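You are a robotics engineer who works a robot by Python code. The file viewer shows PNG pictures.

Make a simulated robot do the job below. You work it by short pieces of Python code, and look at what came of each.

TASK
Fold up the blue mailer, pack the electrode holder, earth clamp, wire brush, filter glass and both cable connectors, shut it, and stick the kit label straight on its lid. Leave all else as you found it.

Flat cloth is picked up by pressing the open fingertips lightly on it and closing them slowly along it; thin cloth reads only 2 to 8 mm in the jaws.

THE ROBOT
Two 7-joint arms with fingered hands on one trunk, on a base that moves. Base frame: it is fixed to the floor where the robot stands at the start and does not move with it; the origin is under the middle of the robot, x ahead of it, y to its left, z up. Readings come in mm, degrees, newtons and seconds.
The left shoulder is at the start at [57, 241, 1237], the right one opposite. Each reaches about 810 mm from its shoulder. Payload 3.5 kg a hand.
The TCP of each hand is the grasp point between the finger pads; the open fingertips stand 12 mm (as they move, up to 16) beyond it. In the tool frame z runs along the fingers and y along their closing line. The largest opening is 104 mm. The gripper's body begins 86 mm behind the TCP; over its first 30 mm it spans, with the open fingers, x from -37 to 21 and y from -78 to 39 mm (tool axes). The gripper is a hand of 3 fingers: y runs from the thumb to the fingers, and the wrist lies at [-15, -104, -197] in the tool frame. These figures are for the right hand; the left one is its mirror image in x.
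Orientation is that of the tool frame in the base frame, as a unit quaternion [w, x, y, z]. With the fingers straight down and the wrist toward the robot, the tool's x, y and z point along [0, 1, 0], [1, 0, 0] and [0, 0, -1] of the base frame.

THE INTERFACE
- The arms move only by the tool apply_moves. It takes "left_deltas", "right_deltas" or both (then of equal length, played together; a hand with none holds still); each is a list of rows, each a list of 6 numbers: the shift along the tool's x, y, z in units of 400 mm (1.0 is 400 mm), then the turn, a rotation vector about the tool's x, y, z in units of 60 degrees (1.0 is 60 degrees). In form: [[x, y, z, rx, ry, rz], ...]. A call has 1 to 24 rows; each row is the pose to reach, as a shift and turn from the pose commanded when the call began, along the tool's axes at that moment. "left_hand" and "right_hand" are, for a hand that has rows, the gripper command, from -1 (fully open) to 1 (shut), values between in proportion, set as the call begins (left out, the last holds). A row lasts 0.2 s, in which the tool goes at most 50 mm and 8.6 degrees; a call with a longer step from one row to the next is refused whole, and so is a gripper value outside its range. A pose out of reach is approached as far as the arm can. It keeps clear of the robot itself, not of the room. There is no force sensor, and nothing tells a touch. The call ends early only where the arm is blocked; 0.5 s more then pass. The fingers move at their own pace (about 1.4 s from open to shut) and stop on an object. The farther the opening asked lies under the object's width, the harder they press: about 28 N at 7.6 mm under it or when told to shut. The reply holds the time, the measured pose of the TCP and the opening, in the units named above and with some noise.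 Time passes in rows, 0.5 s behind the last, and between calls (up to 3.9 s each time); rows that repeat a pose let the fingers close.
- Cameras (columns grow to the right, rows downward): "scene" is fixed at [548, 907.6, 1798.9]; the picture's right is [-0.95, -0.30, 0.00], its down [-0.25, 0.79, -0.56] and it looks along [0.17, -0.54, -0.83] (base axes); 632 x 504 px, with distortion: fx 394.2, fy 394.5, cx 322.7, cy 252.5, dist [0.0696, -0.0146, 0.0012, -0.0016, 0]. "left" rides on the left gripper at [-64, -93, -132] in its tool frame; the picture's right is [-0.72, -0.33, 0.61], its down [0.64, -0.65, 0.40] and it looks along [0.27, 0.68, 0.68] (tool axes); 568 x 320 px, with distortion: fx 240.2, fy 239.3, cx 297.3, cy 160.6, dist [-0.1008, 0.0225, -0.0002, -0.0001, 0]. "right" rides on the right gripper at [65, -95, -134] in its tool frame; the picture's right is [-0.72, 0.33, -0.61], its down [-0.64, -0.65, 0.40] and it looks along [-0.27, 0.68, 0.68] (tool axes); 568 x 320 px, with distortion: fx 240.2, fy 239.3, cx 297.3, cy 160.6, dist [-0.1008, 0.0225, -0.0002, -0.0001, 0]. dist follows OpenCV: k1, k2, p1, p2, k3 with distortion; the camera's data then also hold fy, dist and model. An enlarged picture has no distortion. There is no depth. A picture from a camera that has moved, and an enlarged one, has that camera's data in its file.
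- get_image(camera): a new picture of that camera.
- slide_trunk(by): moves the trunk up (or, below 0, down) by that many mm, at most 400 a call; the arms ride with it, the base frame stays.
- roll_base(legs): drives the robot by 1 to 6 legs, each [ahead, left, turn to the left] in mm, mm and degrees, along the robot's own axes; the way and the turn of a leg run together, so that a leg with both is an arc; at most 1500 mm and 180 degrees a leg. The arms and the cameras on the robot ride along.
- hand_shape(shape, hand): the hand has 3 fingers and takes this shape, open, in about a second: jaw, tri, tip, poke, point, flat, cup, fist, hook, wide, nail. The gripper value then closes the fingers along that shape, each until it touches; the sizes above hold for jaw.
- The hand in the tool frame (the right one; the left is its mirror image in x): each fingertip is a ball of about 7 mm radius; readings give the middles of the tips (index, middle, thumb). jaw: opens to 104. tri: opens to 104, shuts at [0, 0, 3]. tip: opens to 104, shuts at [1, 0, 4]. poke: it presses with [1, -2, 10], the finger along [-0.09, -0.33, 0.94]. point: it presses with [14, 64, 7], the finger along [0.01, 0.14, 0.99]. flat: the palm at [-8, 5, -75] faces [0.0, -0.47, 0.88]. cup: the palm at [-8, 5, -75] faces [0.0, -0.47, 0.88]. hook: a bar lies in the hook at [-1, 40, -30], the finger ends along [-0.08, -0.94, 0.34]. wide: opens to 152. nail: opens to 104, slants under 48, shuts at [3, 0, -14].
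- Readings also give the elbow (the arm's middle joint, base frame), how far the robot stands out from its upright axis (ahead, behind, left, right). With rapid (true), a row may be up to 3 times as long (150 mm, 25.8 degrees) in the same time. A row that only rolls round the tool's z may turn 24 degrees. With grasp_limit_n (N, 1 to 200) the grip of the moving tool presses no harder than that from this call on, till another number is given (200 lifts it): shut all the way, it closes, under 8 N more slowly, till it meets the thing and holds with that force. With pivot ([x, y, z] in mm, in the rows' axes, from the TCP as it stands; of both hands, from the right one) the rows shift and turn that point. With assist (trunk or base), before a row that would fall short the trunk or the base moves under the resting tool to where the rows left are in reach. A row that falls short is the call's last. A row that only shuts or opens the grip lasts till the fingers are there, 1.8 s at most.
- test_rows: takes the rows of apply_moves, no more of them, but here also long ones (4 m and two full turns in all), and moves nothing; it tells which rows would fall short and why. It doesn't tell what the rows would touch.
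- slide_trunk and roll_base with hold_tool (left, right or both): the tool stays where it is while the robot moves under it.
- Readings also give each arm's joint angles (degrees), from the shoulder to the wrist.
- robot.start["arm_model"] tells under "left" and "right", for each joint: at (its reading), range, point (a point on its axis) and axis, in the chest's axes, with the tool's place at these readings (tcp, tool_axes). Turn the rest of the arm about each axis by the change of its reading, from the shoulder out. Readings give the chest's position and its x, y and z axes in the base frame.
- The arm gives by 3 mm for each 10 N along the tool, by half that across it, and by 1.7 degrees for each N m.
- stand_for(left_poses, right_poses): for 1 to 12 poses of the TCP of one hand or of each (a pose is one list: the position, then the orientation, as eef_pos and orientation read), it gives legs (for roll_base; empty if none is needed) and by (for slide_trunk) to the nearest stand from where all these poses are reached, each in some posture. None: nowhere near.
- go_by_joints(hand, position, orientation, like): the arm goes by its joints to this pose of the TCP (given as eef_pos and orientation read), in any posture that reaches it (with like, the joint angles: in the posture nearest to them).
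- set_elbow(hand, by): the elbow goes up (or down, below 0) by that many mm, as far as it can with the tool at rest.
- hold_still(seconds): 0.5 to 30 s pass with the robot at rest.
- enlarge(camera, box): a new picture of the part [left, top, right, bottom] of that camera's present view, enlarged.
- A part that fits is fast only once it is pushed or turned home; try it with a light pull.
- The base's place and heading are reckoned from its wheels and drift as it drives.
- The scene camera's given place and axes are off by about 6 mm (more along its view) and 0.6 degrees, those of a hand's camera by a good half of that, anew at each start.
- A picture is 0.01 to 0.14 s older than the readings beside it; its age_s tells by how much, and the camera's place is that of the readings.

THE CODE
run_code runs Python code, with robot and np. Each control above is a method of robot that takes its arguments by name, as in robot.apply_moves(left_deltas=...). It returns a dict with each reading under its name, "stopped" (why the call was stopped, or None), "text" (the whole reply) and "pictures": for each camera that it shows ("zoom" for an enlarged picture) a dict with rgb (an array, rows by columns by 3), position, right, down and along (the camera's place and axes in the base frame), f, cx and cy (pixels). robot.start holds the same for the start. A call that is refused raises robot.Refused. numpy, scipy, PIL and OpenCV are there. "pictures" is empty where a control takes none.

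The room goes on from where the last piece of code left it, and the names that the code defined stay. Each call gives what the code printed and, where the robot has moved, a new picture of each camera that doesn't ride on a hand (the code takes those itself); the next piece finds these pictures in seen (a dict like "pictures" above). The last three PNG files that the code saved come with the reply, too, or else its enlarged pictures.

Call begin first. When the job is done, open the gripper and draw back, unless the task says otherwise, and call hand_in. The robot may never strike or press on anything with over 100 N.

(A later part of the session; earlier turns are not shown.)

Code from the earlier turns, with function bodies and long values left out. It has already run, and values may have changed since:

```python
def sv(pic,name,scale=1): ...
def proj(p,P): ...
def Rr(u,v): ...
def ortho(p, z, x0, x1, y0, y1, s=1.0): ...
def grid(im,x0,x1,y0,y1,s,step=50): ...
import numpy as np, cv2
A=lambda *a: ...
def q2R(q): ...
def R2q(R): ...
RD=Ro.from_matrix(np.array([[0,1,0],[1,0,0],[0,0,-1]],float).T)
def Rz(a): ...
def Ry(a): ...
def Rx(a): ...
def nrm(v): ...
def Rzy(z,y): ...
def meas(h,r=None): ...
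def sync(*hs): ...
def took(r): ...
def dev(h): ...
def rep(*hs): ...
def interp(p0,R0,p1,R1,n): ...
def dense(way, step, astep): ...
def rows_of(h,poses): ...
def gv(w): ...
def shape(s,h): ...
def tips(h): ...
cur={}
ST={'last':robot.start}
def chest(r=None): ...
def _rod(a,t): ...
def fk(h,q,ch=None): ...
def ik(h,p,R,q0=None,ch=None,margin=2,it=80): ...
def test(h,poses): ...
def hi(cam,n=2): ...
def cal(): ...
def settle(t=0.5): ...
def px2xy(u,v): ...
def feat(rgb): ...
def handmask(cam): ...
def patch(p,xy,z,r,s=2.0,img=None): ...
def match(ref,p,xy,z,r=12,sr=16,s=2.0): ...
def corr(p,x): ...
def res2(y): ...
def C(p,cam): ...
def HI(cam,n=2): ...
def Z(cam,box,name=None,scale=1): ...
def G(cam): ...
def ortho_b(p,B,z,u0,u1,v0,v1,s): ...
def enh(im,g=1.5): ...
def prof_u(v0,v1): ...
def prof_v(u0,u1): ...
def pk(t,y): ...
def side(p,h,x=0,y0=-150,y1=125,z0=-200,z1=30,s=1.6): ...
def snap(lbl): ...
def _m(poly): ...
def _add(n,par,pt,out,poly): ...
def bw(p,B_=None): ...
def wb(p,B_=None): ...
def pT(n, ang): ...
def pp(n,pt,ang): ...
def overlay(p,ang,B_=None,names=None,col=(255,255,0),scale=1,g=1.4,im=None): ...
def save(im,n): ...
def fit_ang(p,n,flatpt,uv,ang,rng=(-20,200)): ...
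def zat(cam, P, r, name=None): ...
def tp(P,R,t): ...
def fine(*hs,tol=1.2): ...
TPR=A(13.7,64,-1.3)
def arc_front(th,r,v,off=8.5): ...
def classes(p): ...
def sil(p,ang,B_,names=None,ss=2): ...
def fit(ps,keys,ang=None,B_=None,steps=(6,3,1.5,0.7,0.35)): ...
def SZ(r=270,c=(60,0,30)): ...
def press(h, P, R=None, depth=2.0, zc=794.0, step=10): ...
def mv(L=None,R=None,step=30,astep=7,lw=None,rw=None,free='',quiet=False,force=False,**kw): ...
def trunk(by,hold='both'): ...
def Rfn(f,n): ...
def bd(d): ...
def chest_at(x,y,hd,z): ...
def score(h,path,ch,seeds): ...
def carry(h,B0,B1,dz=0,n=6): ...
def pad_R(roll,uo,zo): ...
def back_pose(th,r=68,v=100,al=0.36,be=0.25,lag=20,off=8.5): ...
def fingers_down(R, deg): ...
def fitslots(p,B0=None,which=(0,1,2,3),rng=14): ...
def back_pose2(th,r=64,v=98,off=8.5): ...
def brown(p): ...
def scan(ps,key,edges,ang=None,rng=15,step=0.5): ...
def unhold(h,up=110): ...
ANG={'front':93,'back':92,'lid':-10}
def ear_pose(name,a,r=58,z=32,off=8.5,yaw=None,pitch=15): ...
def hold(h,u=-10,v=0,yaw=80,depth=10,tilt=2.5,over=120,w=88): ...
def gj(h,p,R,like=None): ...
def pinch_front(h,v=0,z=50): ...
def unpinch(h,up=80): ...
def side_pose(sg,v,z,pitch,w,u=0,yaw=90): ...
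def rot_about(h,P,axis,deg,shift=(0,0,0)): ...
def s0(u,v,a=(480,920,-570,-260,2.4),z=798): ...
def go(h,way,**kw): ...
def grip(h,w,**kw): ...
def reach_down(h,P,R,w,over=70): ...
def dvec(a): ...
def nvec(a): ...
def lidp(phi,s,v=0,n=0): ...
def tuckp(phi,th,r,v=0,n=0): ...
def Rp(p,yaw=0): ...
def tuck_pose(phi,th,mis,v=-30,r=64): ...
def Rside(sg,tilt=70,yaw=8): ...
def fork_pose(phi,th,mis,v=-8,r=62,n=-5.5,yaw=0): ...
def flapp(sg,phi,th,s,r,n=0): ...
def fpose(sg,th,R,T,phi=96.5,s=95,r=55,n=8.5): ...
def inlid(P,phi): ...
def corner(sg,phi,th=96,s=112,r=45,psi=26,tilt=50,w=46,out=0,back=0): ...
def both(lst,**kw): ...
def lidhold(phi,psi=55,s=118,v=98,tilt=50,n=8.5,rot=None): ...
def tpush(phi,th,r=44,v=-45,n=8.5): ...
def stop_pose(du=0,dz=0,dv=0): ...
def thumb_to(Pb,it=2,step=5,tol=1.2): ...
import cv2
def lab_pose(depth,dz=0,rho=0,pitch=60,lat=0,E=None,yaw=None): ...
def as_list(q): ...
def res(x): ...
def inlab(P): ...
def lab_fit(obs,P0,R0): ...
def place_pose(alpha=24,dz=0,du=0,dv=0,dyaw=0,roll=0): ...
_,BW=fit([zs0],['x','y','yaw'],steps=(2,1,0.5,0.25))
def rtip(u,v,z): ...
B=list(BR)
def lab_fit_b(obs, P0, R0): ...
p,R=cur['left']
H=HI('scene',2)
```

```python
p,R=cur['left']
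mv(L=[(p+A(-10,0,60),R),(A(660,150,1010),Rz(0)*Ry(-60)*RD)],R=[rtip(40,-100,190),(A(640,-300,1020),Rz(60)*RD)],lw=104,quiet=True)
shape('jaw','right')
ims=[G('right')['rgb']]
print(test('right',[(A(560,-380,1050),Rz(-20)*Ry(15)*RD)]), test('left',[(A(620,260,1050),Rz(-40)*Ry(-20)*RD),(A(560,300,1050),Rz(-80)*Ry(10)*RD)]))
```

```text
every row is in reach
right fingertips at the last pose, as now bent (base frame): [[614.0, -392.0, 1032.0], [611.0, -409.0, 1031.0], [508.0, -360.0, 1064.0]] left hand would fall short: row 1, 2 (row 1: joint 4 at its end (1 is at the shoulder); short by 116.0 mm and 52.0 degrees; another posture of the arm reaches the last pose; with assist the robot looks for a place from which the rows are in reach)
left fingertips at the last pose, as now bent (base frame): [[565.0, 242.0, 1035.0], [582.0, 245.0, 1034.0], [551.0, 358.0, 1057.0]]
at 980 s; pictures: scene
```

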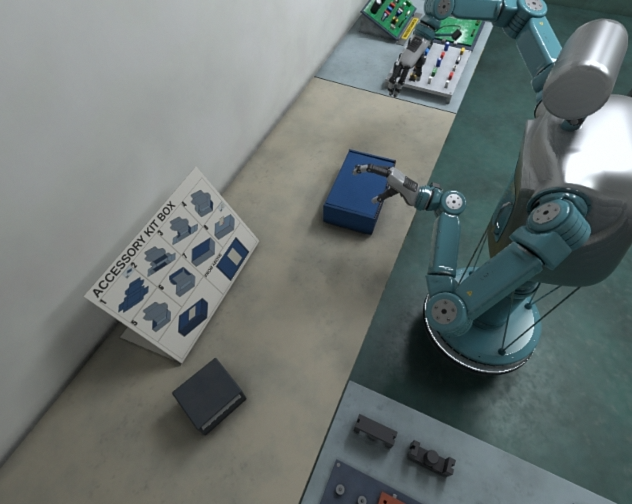

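```python
gj('left',A(620,300,1040),Rz(-75)*Ry(10)*RD,like=[90,80,-67,110,95,-60,-20])
pl=G('left')
go('right',(A(470,-350,980),Rz(85)*Ry(20)*RD),quiet=True)
pr=G('right')
go('right',(A(560,-480,1050),Rz(-35)*Ry(15)*RD),quiet=True)
pr2=G('right')
sv(pl,'a',2); sv(pr,'b',2); sv(pr2,'c',2)
```

```text
L pos [ 621.   300.9 1039.1] dev [ 1.   0.9 -0.9] ang [-0.  -0.2  0.1] w 99.0 j [113  61 -75  91 114 -93 -38]
at 995 s; pictures: scene, a.png, b.png, c.png
```

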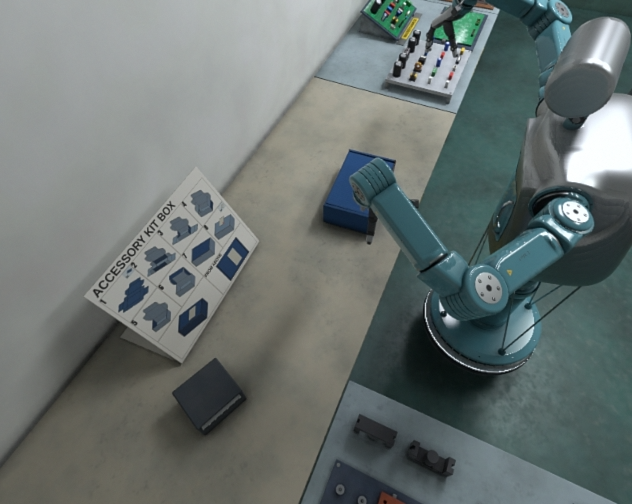

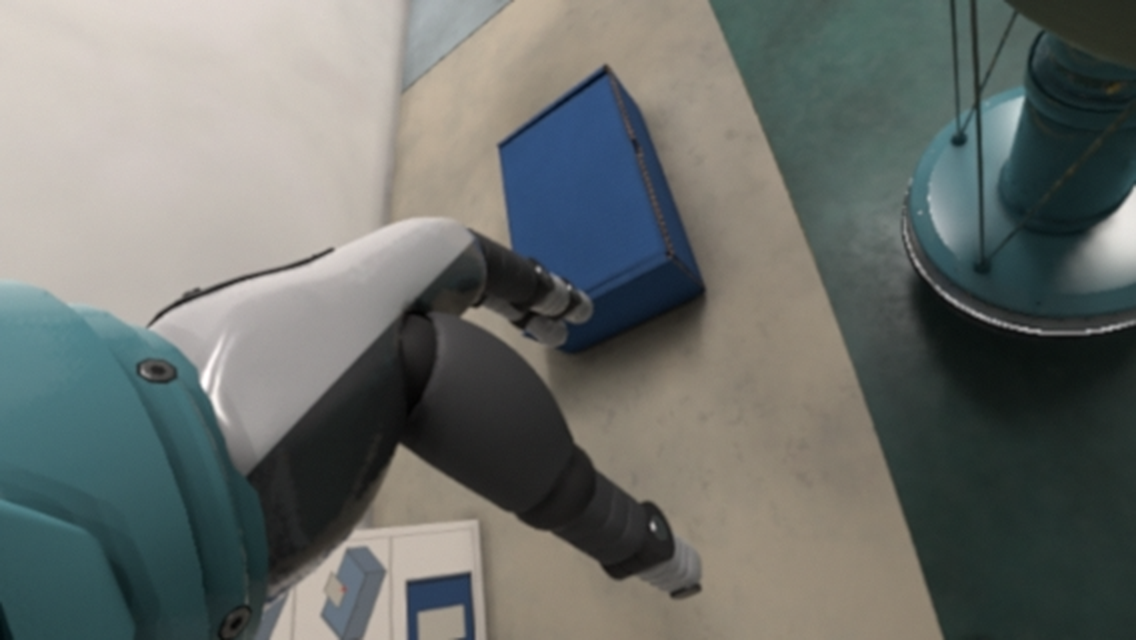

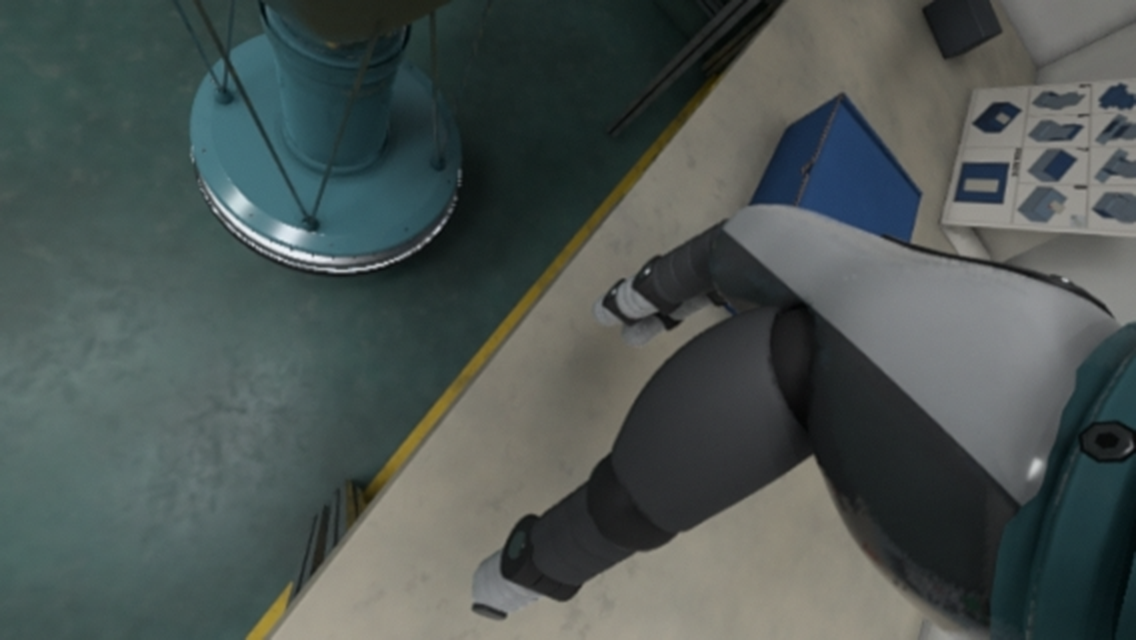

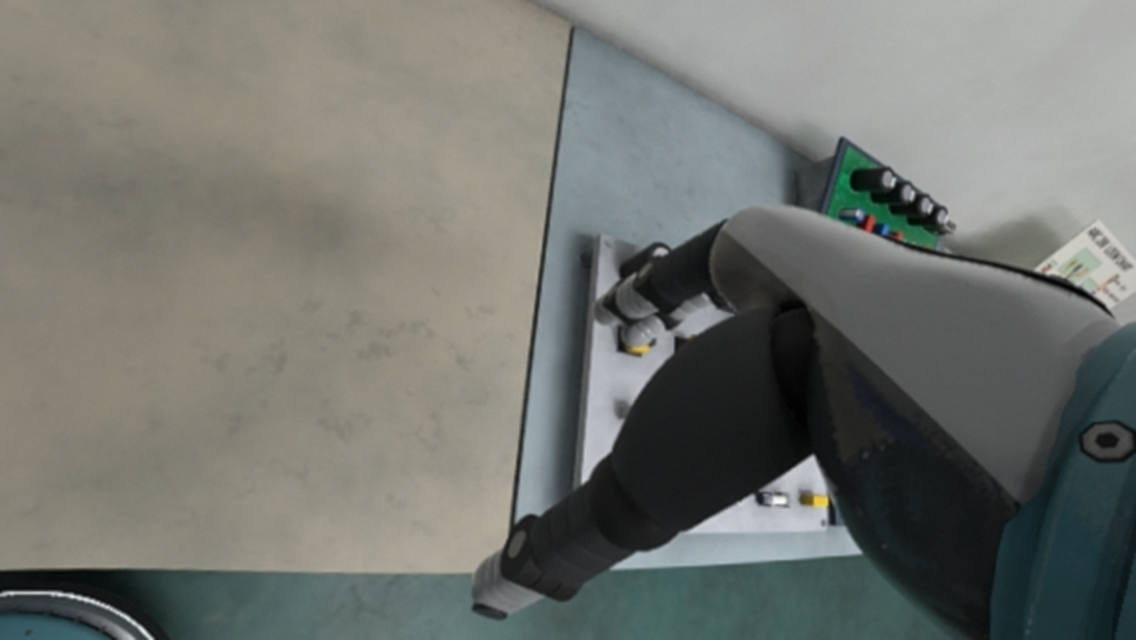

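```python
go('right',(A(560,-300,980),Rz(30)*Ry(-10)*RD),quiet=True)
shape('point','right')
RN=Rz(B[2]+5)*Ry(-80)*Rz(90)*RD
print(RN.as_matrix().round(2))
def ntip(u,v,z,R=None): return tp(bw(A(u,v,z)),RN if R is None else R,TPR)
seq=[ntip(-125,-20,130),ntip(-110,0,82),ntip(-87,0,80),ntip(-87,0,110),ntip(-80,0,150)]
for q in seq[:3]: print('wrist',q[0]+q[1].apply([-15,-104,-197]),'cam',q[0]+q[1].apply([65,-95,-134]))
print(test('right',seq))
```

```text
[[-0.2 -0.1  1. ]
 [-0.   1.   0. ]
 [-1.   0.  -0.2]]
wrist [ 397.3 -187.3  972.2] cam [ 445.  -176.1  882.5]
wrist [ 413.2 -167.9  924.2] cam [ 460.9 -156.8  834.5]
wrist [ 436.1 -168.9  922.2] cam [ 483.8 -157.7  832.5]
right hand would fall short: row 1, 2, 3, 4, 5 (row 1: joint 4 at its end (1 is at the shoulder); short by 184.0 mm and 73.0 degrees; another posture of the arm reaches the last pose; with assist the robot looks for a place from which the rows are in reach)
right fingertips at the last pose, as now bent (base frame): [[628.0, 7.0, 931.0], [580.0, -65.0, 963.0], [605.0, -17.0, 926.0]]
at 1001 s; pictures: scene
```

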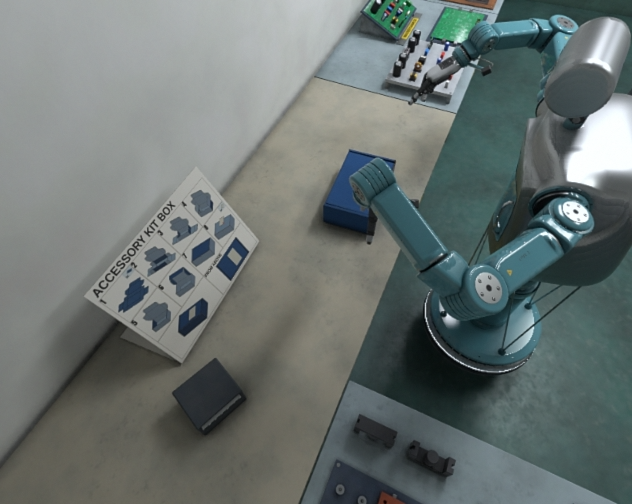

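```python
r=robot.roll_base(legs=[[0,15,-13]]); took(r); sync('left','right'); print(r['stopped'], r['robot x, y, heading'])
pre=[(A(520,-280,960),Rz(0)*Ry(-45)*Rz(45)*RD),ntip(-125,-40,110)]
print(test('right',pre+seq[1:]))
def stop_pose(du=0,dz=0,dv=0):
    R=Rz(B[2]-70)*RD
    return tp(bw(A(83+7+du,42+dv,62+dz)),R,A(-6,59,3))
print(test('left',[stop_pose(15,130,10),stop_pose(15,0,0),stop_pose(0,0,-8)]))
pl=G('left'); pr=G('right')
_,BR=fit([pl,pr],['x','y','yaw'],steps=(4,2,1,0.5,0.25)); print(BR)
save(overlay(pl,ANG,BR,scale=2),'a'); save(overlay(pr,ANG,BR,scale=2),'b')
```

```text
None [117.1, 14.4, -13.7]
right hand would fall short: row 1, 2, 3 (row 1: joint 4 at its end (1 is at the shoulder); short by 44.0 mm and 19.0 degrees; another posture of the arm reaches the last pose; with assist the robot looks for a place from which the rows are in reach)
right fingertips at the last pose, as now bent (base frame): [[627.0, 2.0, 931.0], [575.0, -66.0, 964.0], [599.0, -27.0, 931.0]]
every row is in reach
left fingertips at the last pose, as now bent (base frame): [[794.0, 33.0, 842.0], [810.0, 38.0, 841.0], [764.0, 148.0, 844.0]]
[703.0, -0.2, -2.25]
at 1003 s; pictures: scene, a.png, b.png
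```

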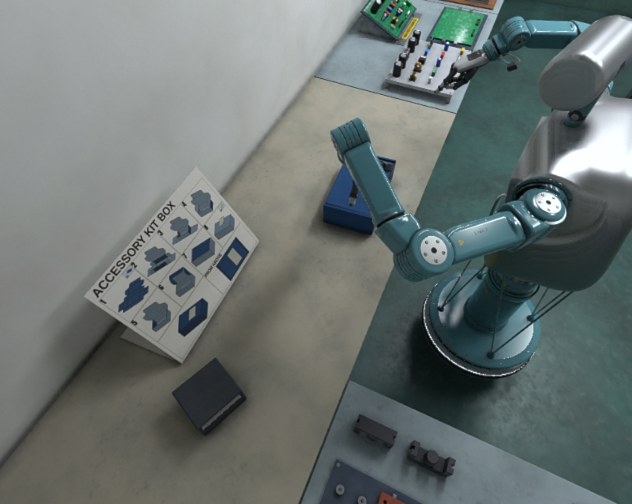

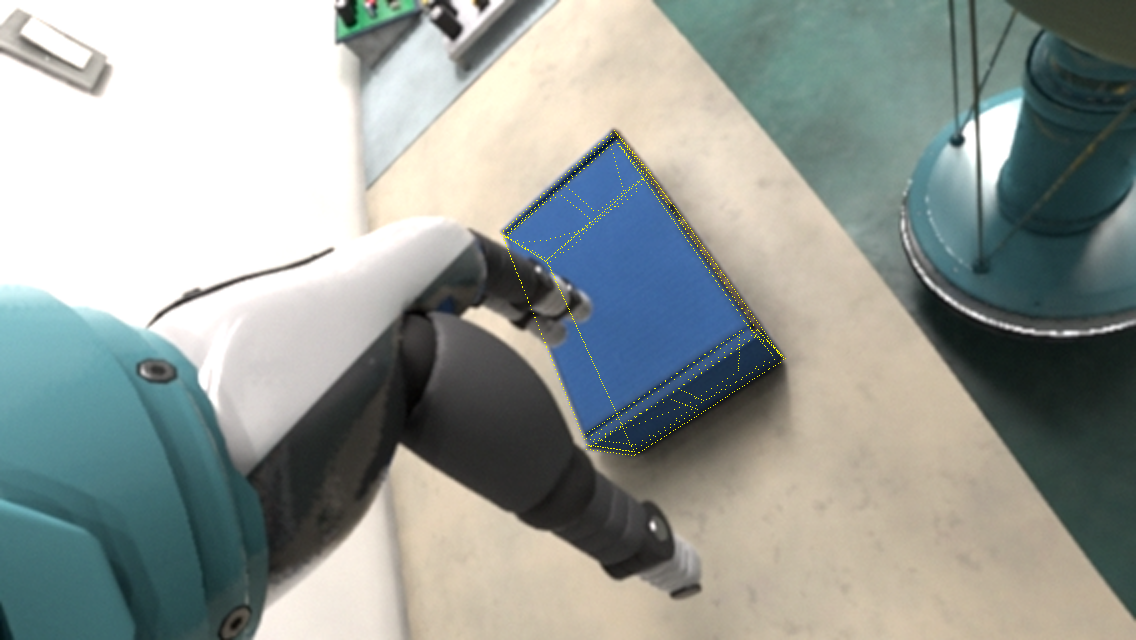

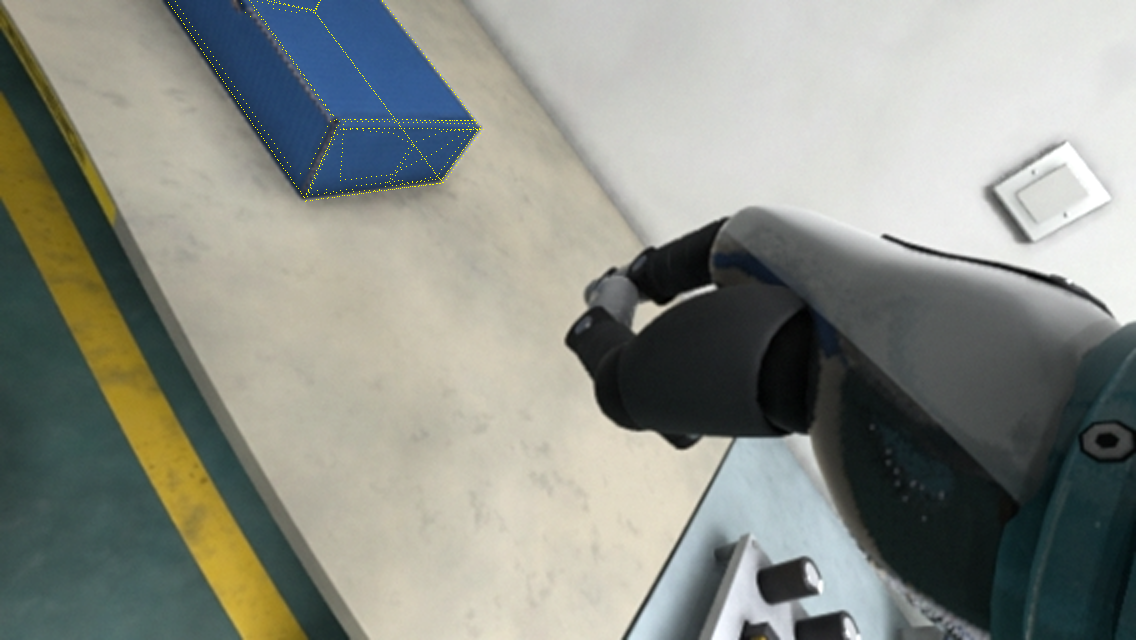

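```python
B=[703,0.3,-2.25]
RN=Rz(B[2]+5)*Ry(-85)*Rz(90)*RD
p,R=cur['right']
pre=[(A(640,-330,1010),Rz(20)*Ry(-20)*RD),tp(A(680,-170,1010),Rz(5)*Ry(-50)*Rz(50)*RD,TPR),tp(A(660,-120,980),RN,TPR),ntip(-105,-60,135),ntip(-112,0,82)]
print(test('right',pre+[ntip(-87,0,80),ntip(-87,0,110),ntip(-75,0,150)]))
q=np.array(ST['last']['right_joint angles'])
for p,R in pre:
    q,e=ik('right',p,R,q0=q); print(np.round(q),round(e,2))
```

```text
every row is in reach
right fingertips at the last pose, as now bent (base frame): [[632.0, -2.0, 931.0], [577.0, -71.0, 960.0], [604.0, -31.0, 929.0]]
[ 126.   63. -108.  112.   81.  -34.   24.] 0.16
[103.  57. -97. 118.  22. -16.  30.] 0.02
[ 90.  53. -91. 121. -17. -16.   9.] 0.01
[ 75.  47. -92. 131. -29. -32.   5.] 0.01
[ 66.  34. -94. 123. -37. -37.   3.] 0.0
at 1003 s; pictures: scene
```

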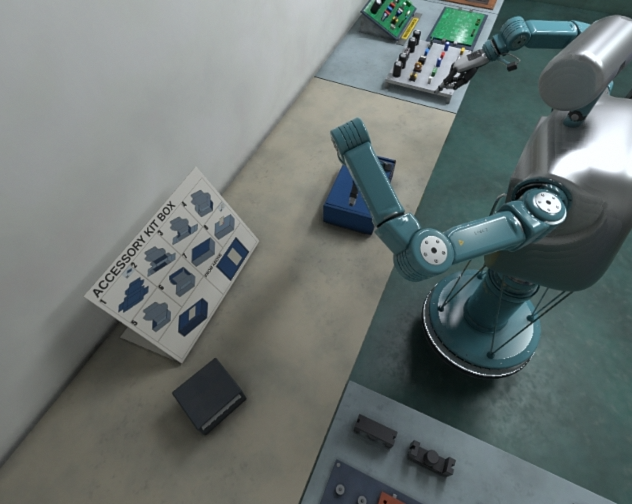

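```python
go('left',(A(650,150,950),Rz(-45)*Ry(-15)*RD),quiet=True)
go('right',pre[:4],quiet=True); sync('right'); go('right',ntip(-104,0,81),step=15)
print(wb(tips('right')[0]))
ZN1=zat('left',bw(A(-85,0,80)),28); ZN2=zat('scene',bw(A(-85,0,80),BW),40); ZN3=zat('right',bw(A(-85,0,80)),35)
for n,z,Bf in zip('abc',(ZN1,ZN2,ZN3),(B,BW,B)):
    im=cv2.resize(enh(z['rgb'],2.0),None,fx=2,fy=2,interpolation=cv2.INTER_CUBIC)
    for P in [A(-84,10,83),A(-84,-10,83),A(-84,0,73)]:
        u=np.ravel(proj(z,bw(P,Bf)))*2+0.5; cv2.circle(im,(int(u[0]),int(u[1])),3,(255,255,0),1)
    save(im,n)
```

```text
R pos [606.  -60.6 872.3] dev [ 1.4 -1.2 -2.2] ang [ 0.  -0.1  0.1] w 0.0 j [ 64  34 -92 121 -37 -35   3]
[-98.6  -6.   78.7]
at 1013 s; pictures: scene, a.png, b.png, c.png
```

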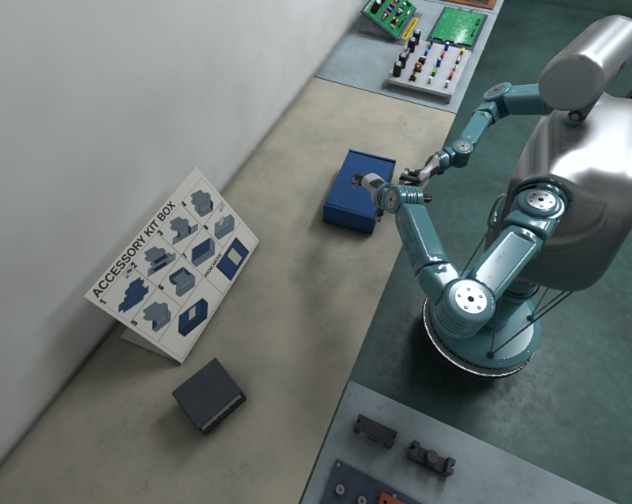

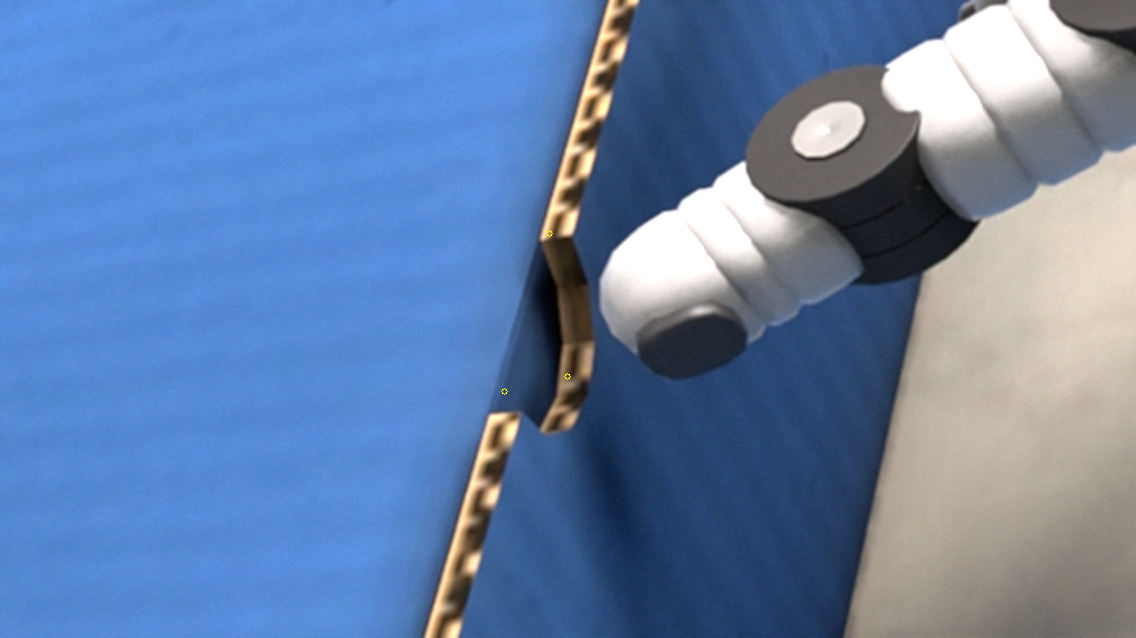

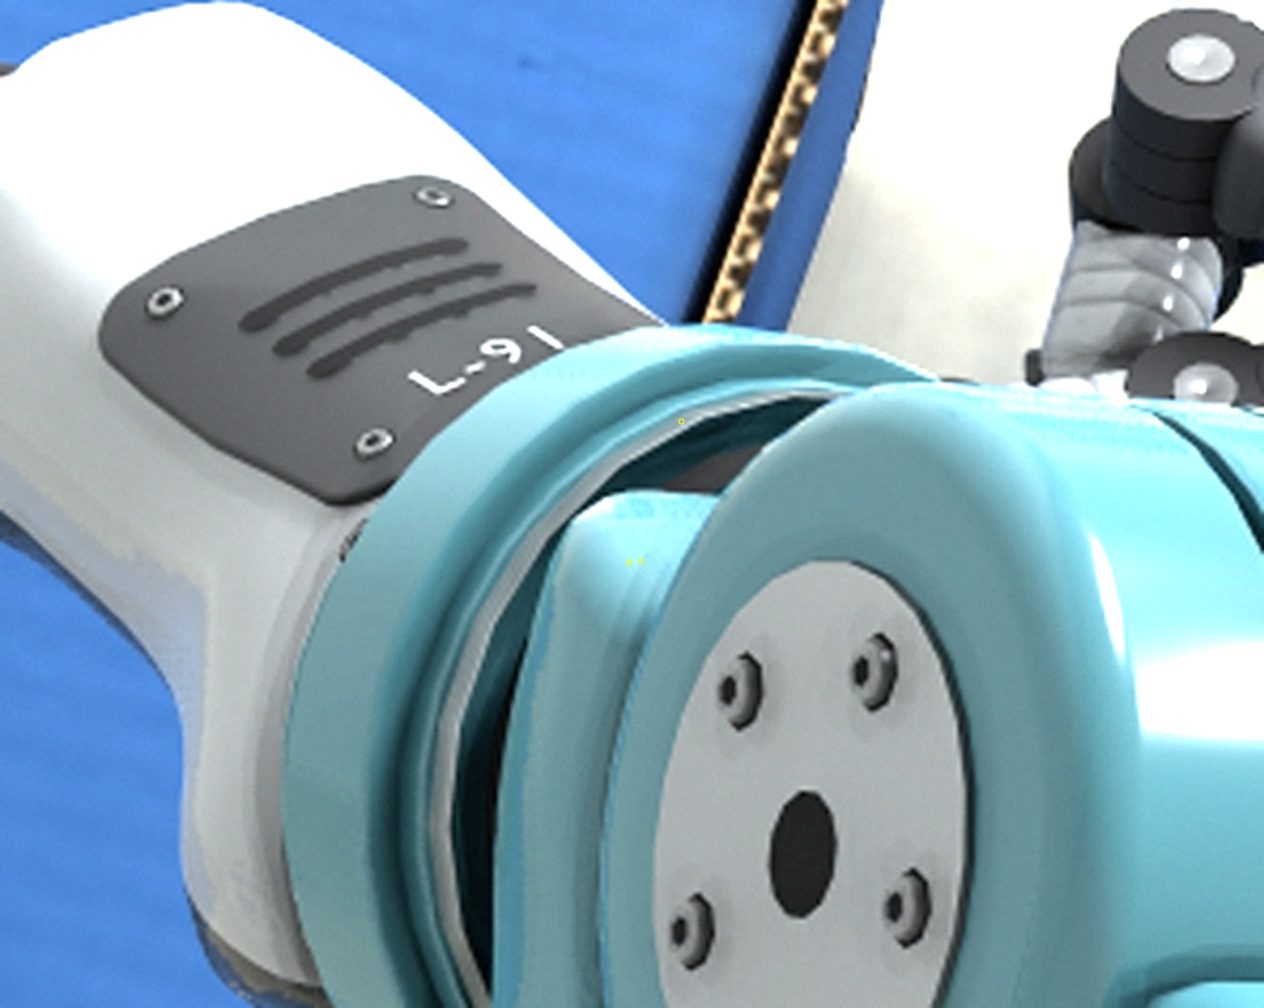

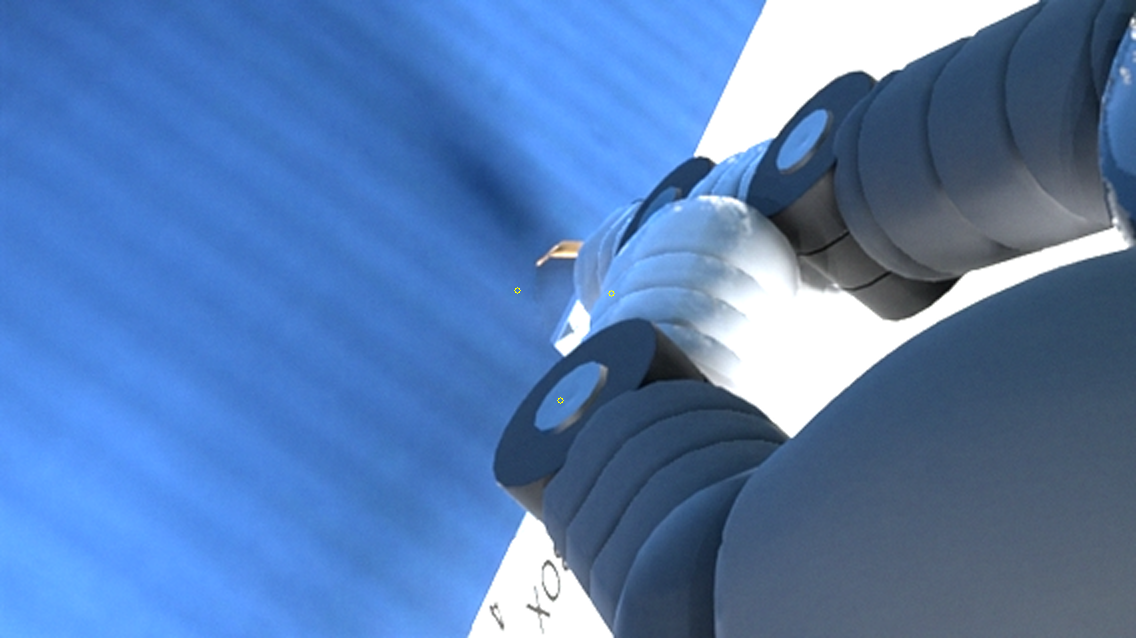

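```python
def tip_to(h,Pb,i=0,step=3,it=1):
    for k in range(it):
        sync(h); e=bw(Pb)-tips(h)[i]; p,R=cur[h]
        go(h,(p+e,R),step=step,quiet=True)
    print('tip',wb(tips(h)[i]),'dev',dev(h)[0])
tip_to('right',A(-96,1.5,80.5),it=2)
def shot(n):
    z=zat('left',bw(A(-82,0,84)),40); save(cv2.resize(enh(z['rgb'],1.8),None,fx=2,fy=2,interpolation=cv2.INTER_CUBIC),n)
shot('a')
p,R=cur['right']; go('right',(p+bd([11,0,0]),R),step=2.5); print(wb(tips('right')[0]))
shot('b')
```

```text
tip [-97.    2.6  81.1] dev [-0.9  1.1  0.6]
R pos [618.2 -51.7 874.3] dev [-1.7  2.   0.2] ang [-0.   0.2 -0. ] w 95.9 j [ 66  32 -91 119 -35 -34   2]
[-90.2   7.2  80.5]
at 1016 s; pictures: scene, a.png, b.png
```

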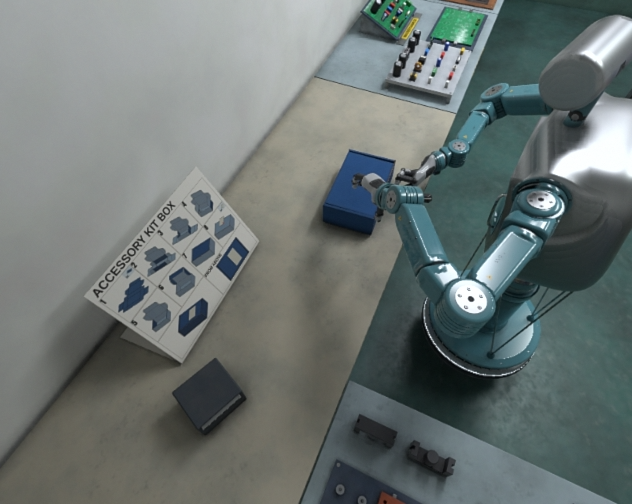

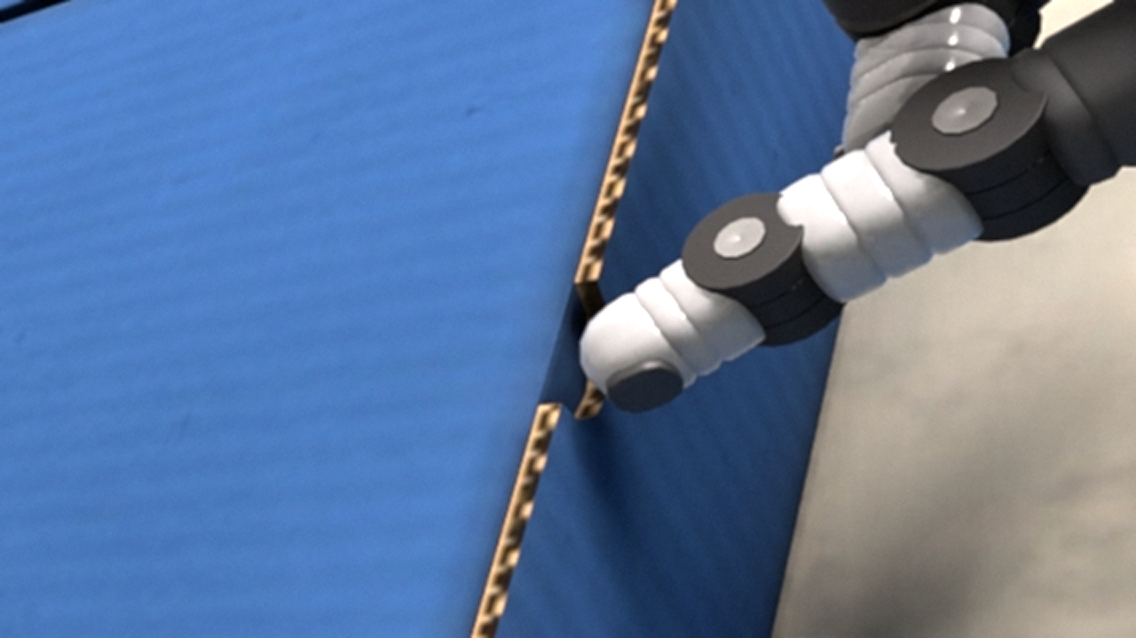

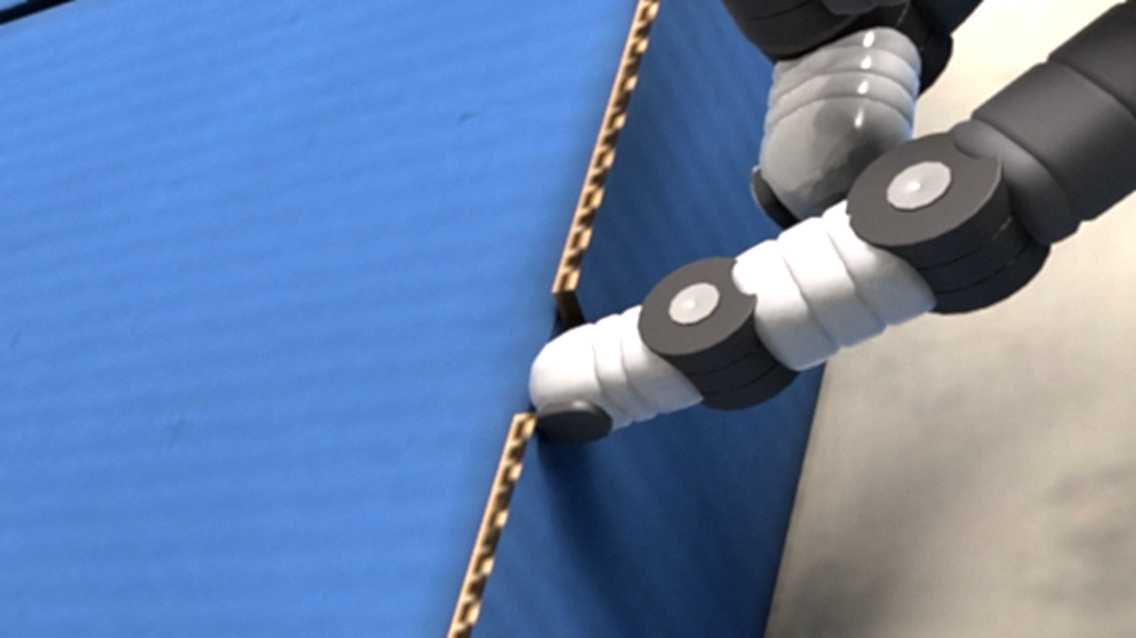

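```python
p,R=cur['right']; go('right',(p+bd([-5,-1,0]),R),step=2.5,quiet=True)
tip_to('right',A(-93,0.5,80.5),it=2)
p,R=cur['right']; go('right',(p+bd([7,-2,0]),R),step=2); print(wb(tips('right')[0]))
shot('a')
```

```text
tip [-93.6   0.1  80.6] dev [-0.7 -0.3  0.1]
R pos [620.8 -60.7 872.3] dev [-0.4  1.2 -1.9] ang [ 0.  -0.2  0.2] w 0.1 j [ 65  33 -90 118 -36 -32   3]
[-88.1  -0.6  78. ]
at 1020 s; pictures: scene, a.png
```

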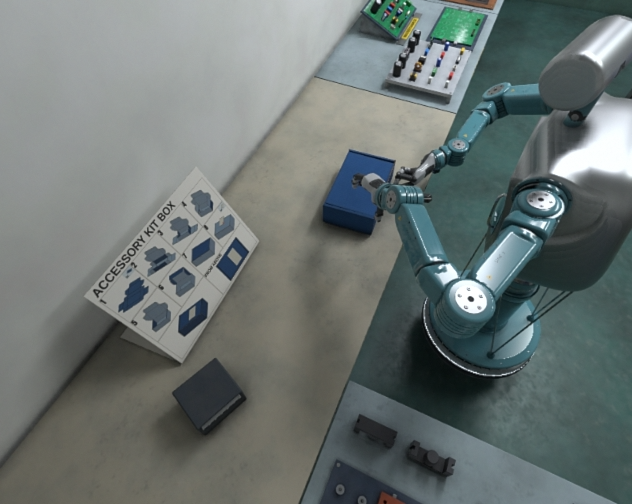

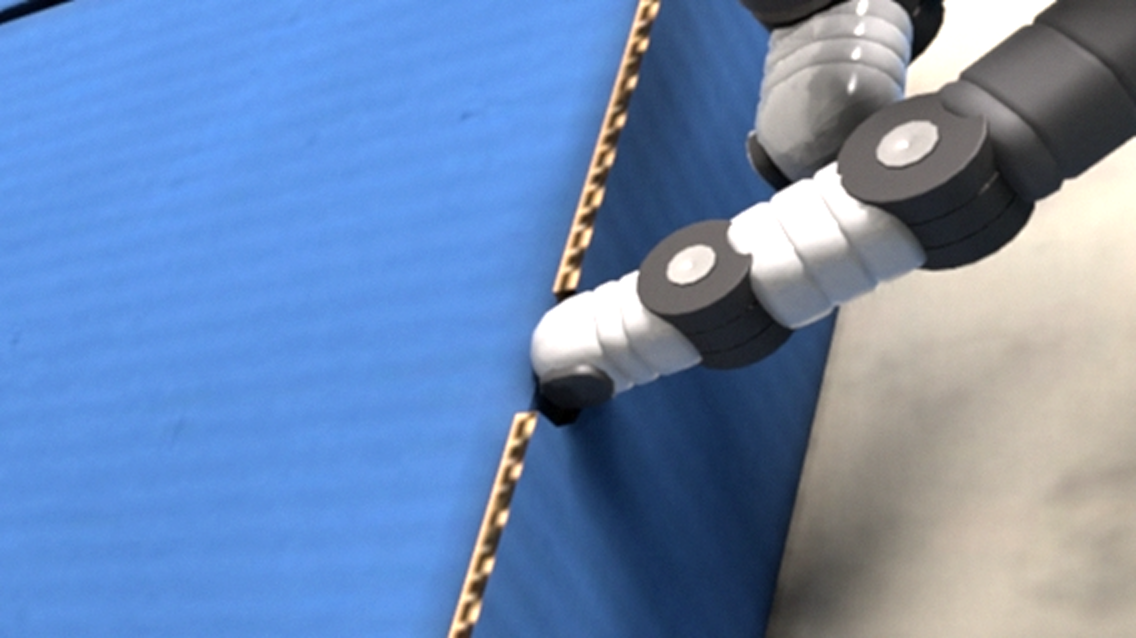

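```python
p,R=cur['right']; go('right',(p+bd([2.5,0,3]),R),step=1.5); print(wb(tips('right')[0]))
shot('a')
p,R=cur['right']; go('right',(p+bd([2,0,5]),R),step=1.5); print(wb(tips('right')[0]))
shot('b')
```

```text
R pos [622.  -62.2 876.2] dev [-1.7 -0.2 -1. ] ang [-0.1 -0.2  0.2] w 95.9 j [ 66  34 -90 118 -35 -32   3]
[-85.   -3.9  82.8]
R pos [623.3 -63.  880.1] dev [-2.4 -0.9 -2.1] ang [ 0.  -0.2 -0. ] w 0.2 j [ 66  33 -90 119 -34 -33   3]
[-82.9  -4.7  86.4]
at 1022 s; pictures: scene, a.png, b.png
```

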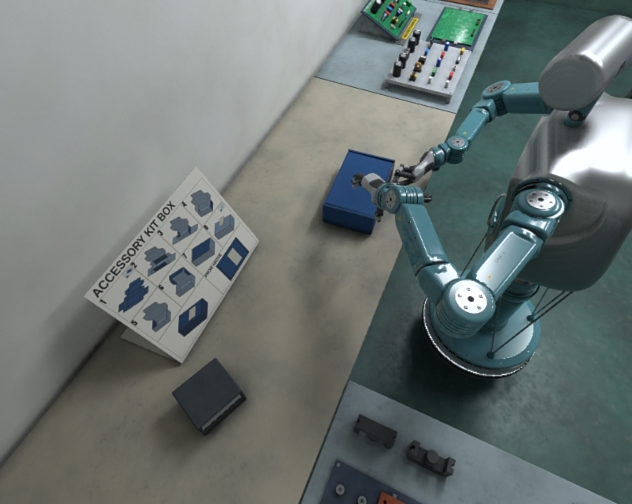

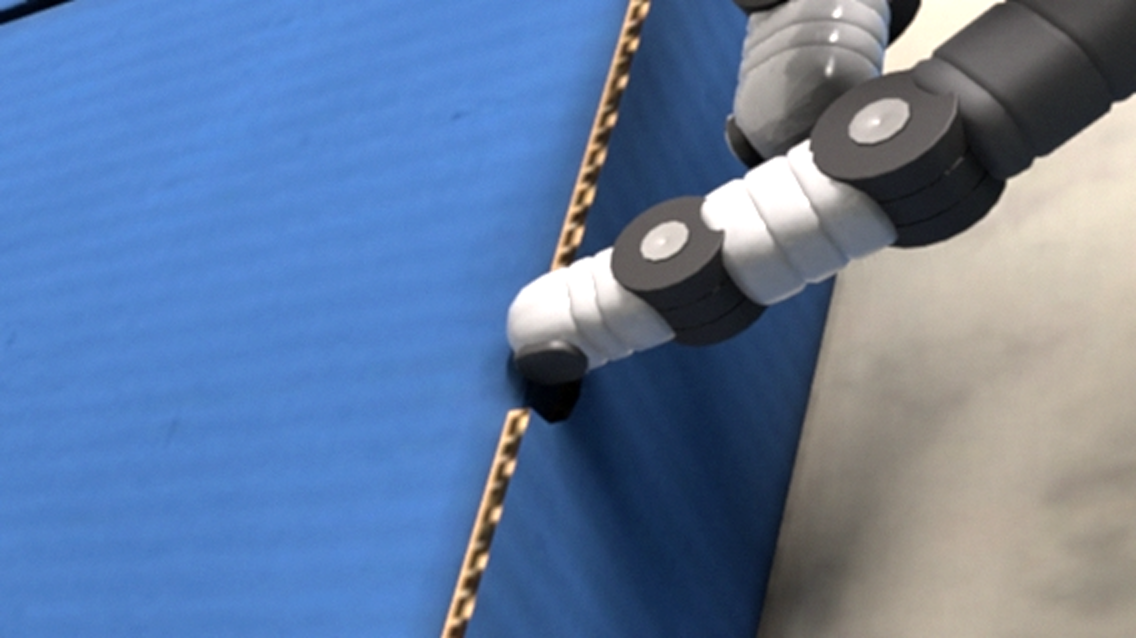

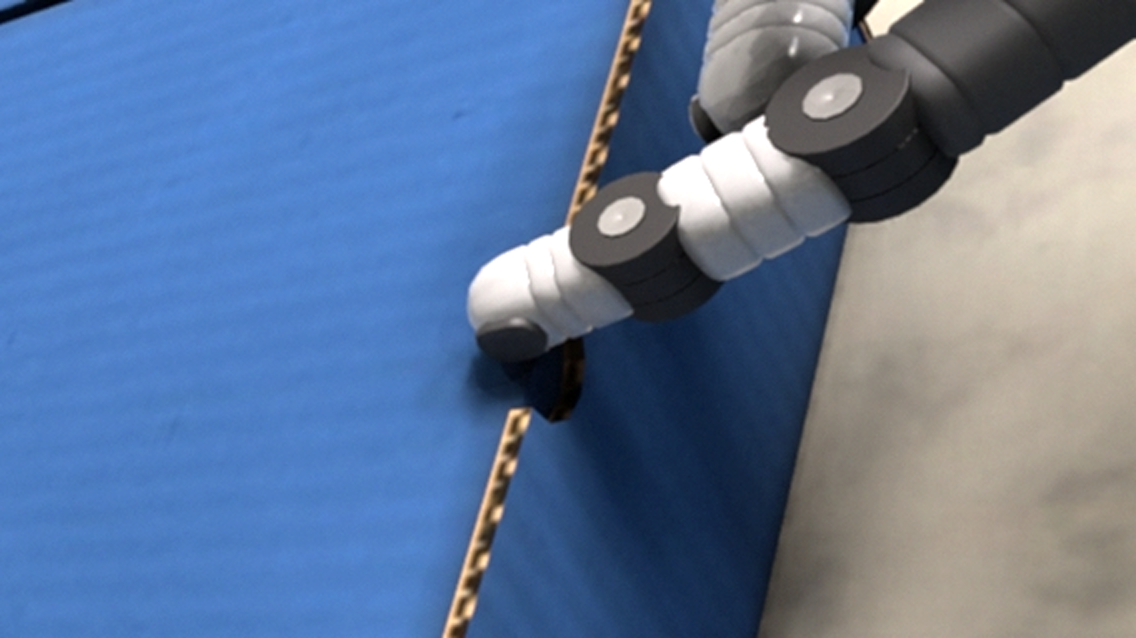

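```python
p,R=cur['right']; go('right',(p+bd([-10,3,0]),R),step=3,quiet=True)
tip_to('right',A(-89,0.5,81),it=2)
p,R=cur['right']; go('right',[(p+bd([2,0,-2]),R),(p+bd([6,0,-2.5]),R),(p+bd([10,0,-2.5]),R)],step=1.5); print(wb(tips('right')[0]))
shot('a')
p,R=cur['right']; go('right',(p+bd([4,0,10]),R),step=1.5); print(wb(tips('right')[0]))
shot('b')
```

```text
tip [-90.5   0.3  78.9] dev [-1.5 -0.2 -2.1]
R pos [624.8 -57.2 870.7] dev [-2.6  0.7 -1.5] ang [-0.1  0.2  0.4] w 0.2 j [ 66  32 -91 117 -36 -32   4]
[-83.7   2.6  76. ]
R pos [630.3 -57.9 879.6] dev [-1.1  0.2 -2.6] ang [0.1 0.1 0.1] w 96.0 j [ 67  32 -91 117 -34 -33   3]
[-76.3   0.6  86.6]
at 1029 s; pictures: scene, a.png, b.png
```

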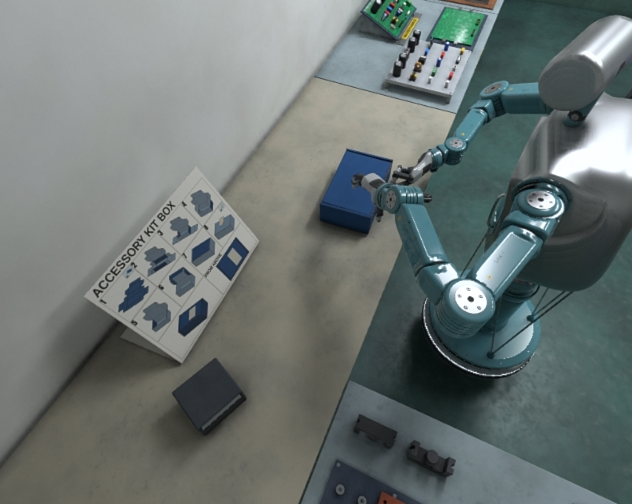

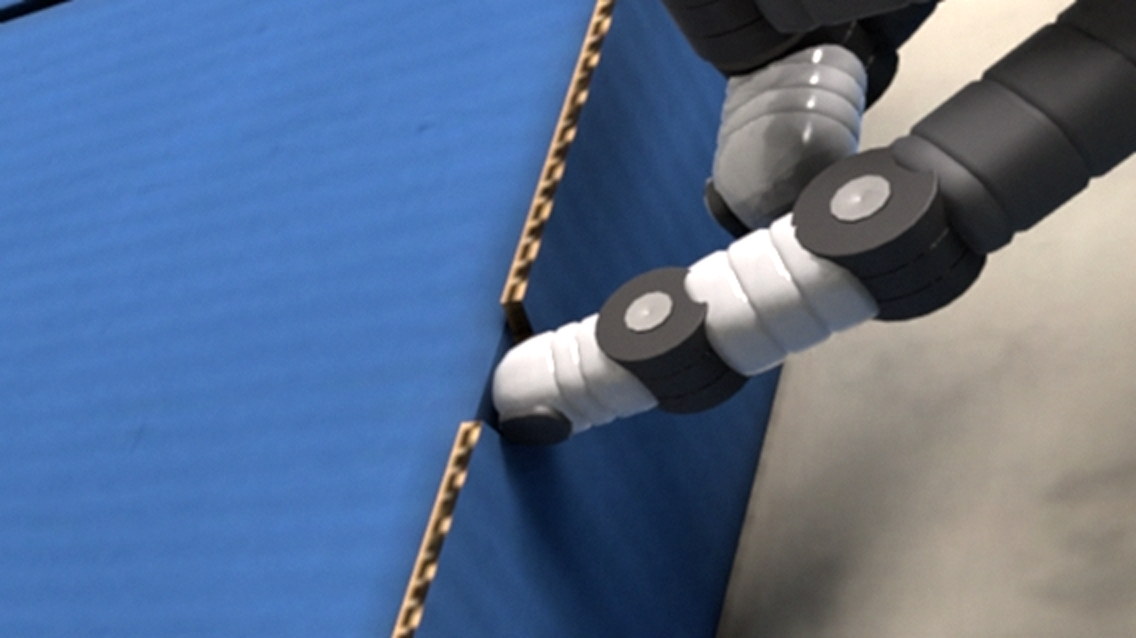

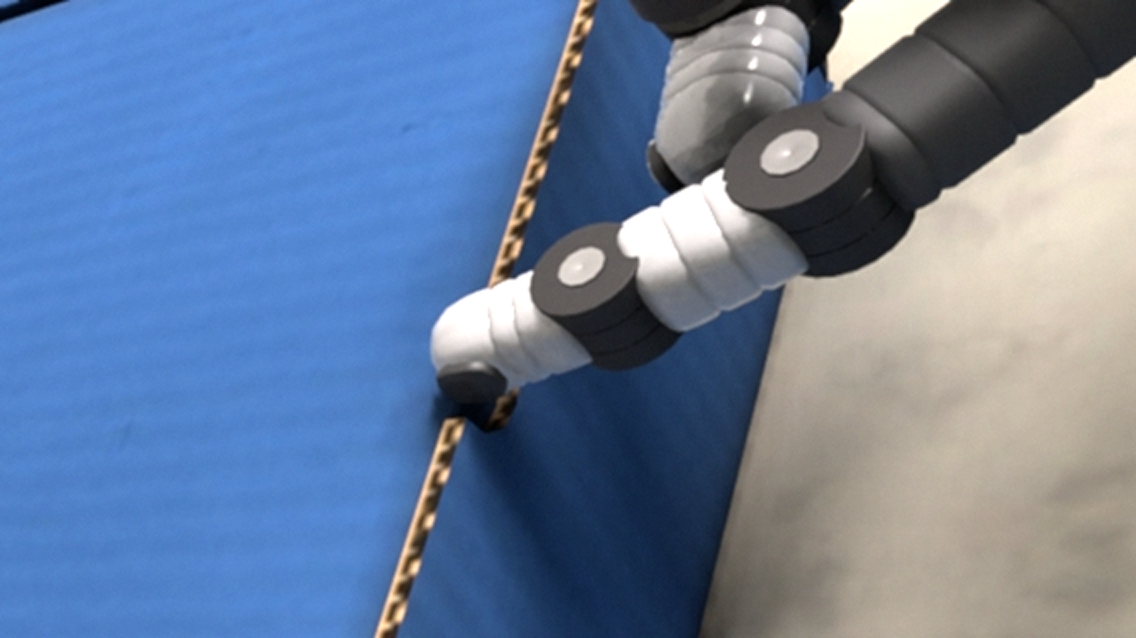

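```python
p,R=cur['right']; go('right',(p+bd([-25,0,3]),R),step=6,quiet=True)
pl=G('left'); zl=zat('left',bw(A(-20,0,60)),120); zs=zat('scene',bw(A(0,0,60),BW),190)
_,B1=fit([pl,zl],['x','y','yaw'],B_=[709,0.3,-2.3],steps=(2,1,0.5,0.25)); _,BW=fit([zs],['x','y','yaw'],B_=[710,7,-2.1],steps=(2,1,0.5,0.25)); print(B1,BW)
save(overlay(pl,ANG,B1,scale=2),'a')
B=list(B1)
RS=Rz(B[2])*Ry(-8)*Rz(-88)*RD
def stop2(du=0,dz=0,v=5): return tp(bw(A(83.5+7+du,v,64+dz)),RS,A(-6,7,4))
print(test('left',[stop2(0,110,60),stop2(18,60),stop2(15),stop2(0),stop2(-15)]))
```

```text
[714.0, -0.45, -2.52] [714.75, 6.5, -2.33]
every row is in reach
left fingertips at the last pose, as now bent (base frame): [[788.0, -52.0, 845.0], [805.0, -52.0, 847.0], [795.0, 67.0, 847.0]]
at 1030 s; pictures: scene, a.png
```

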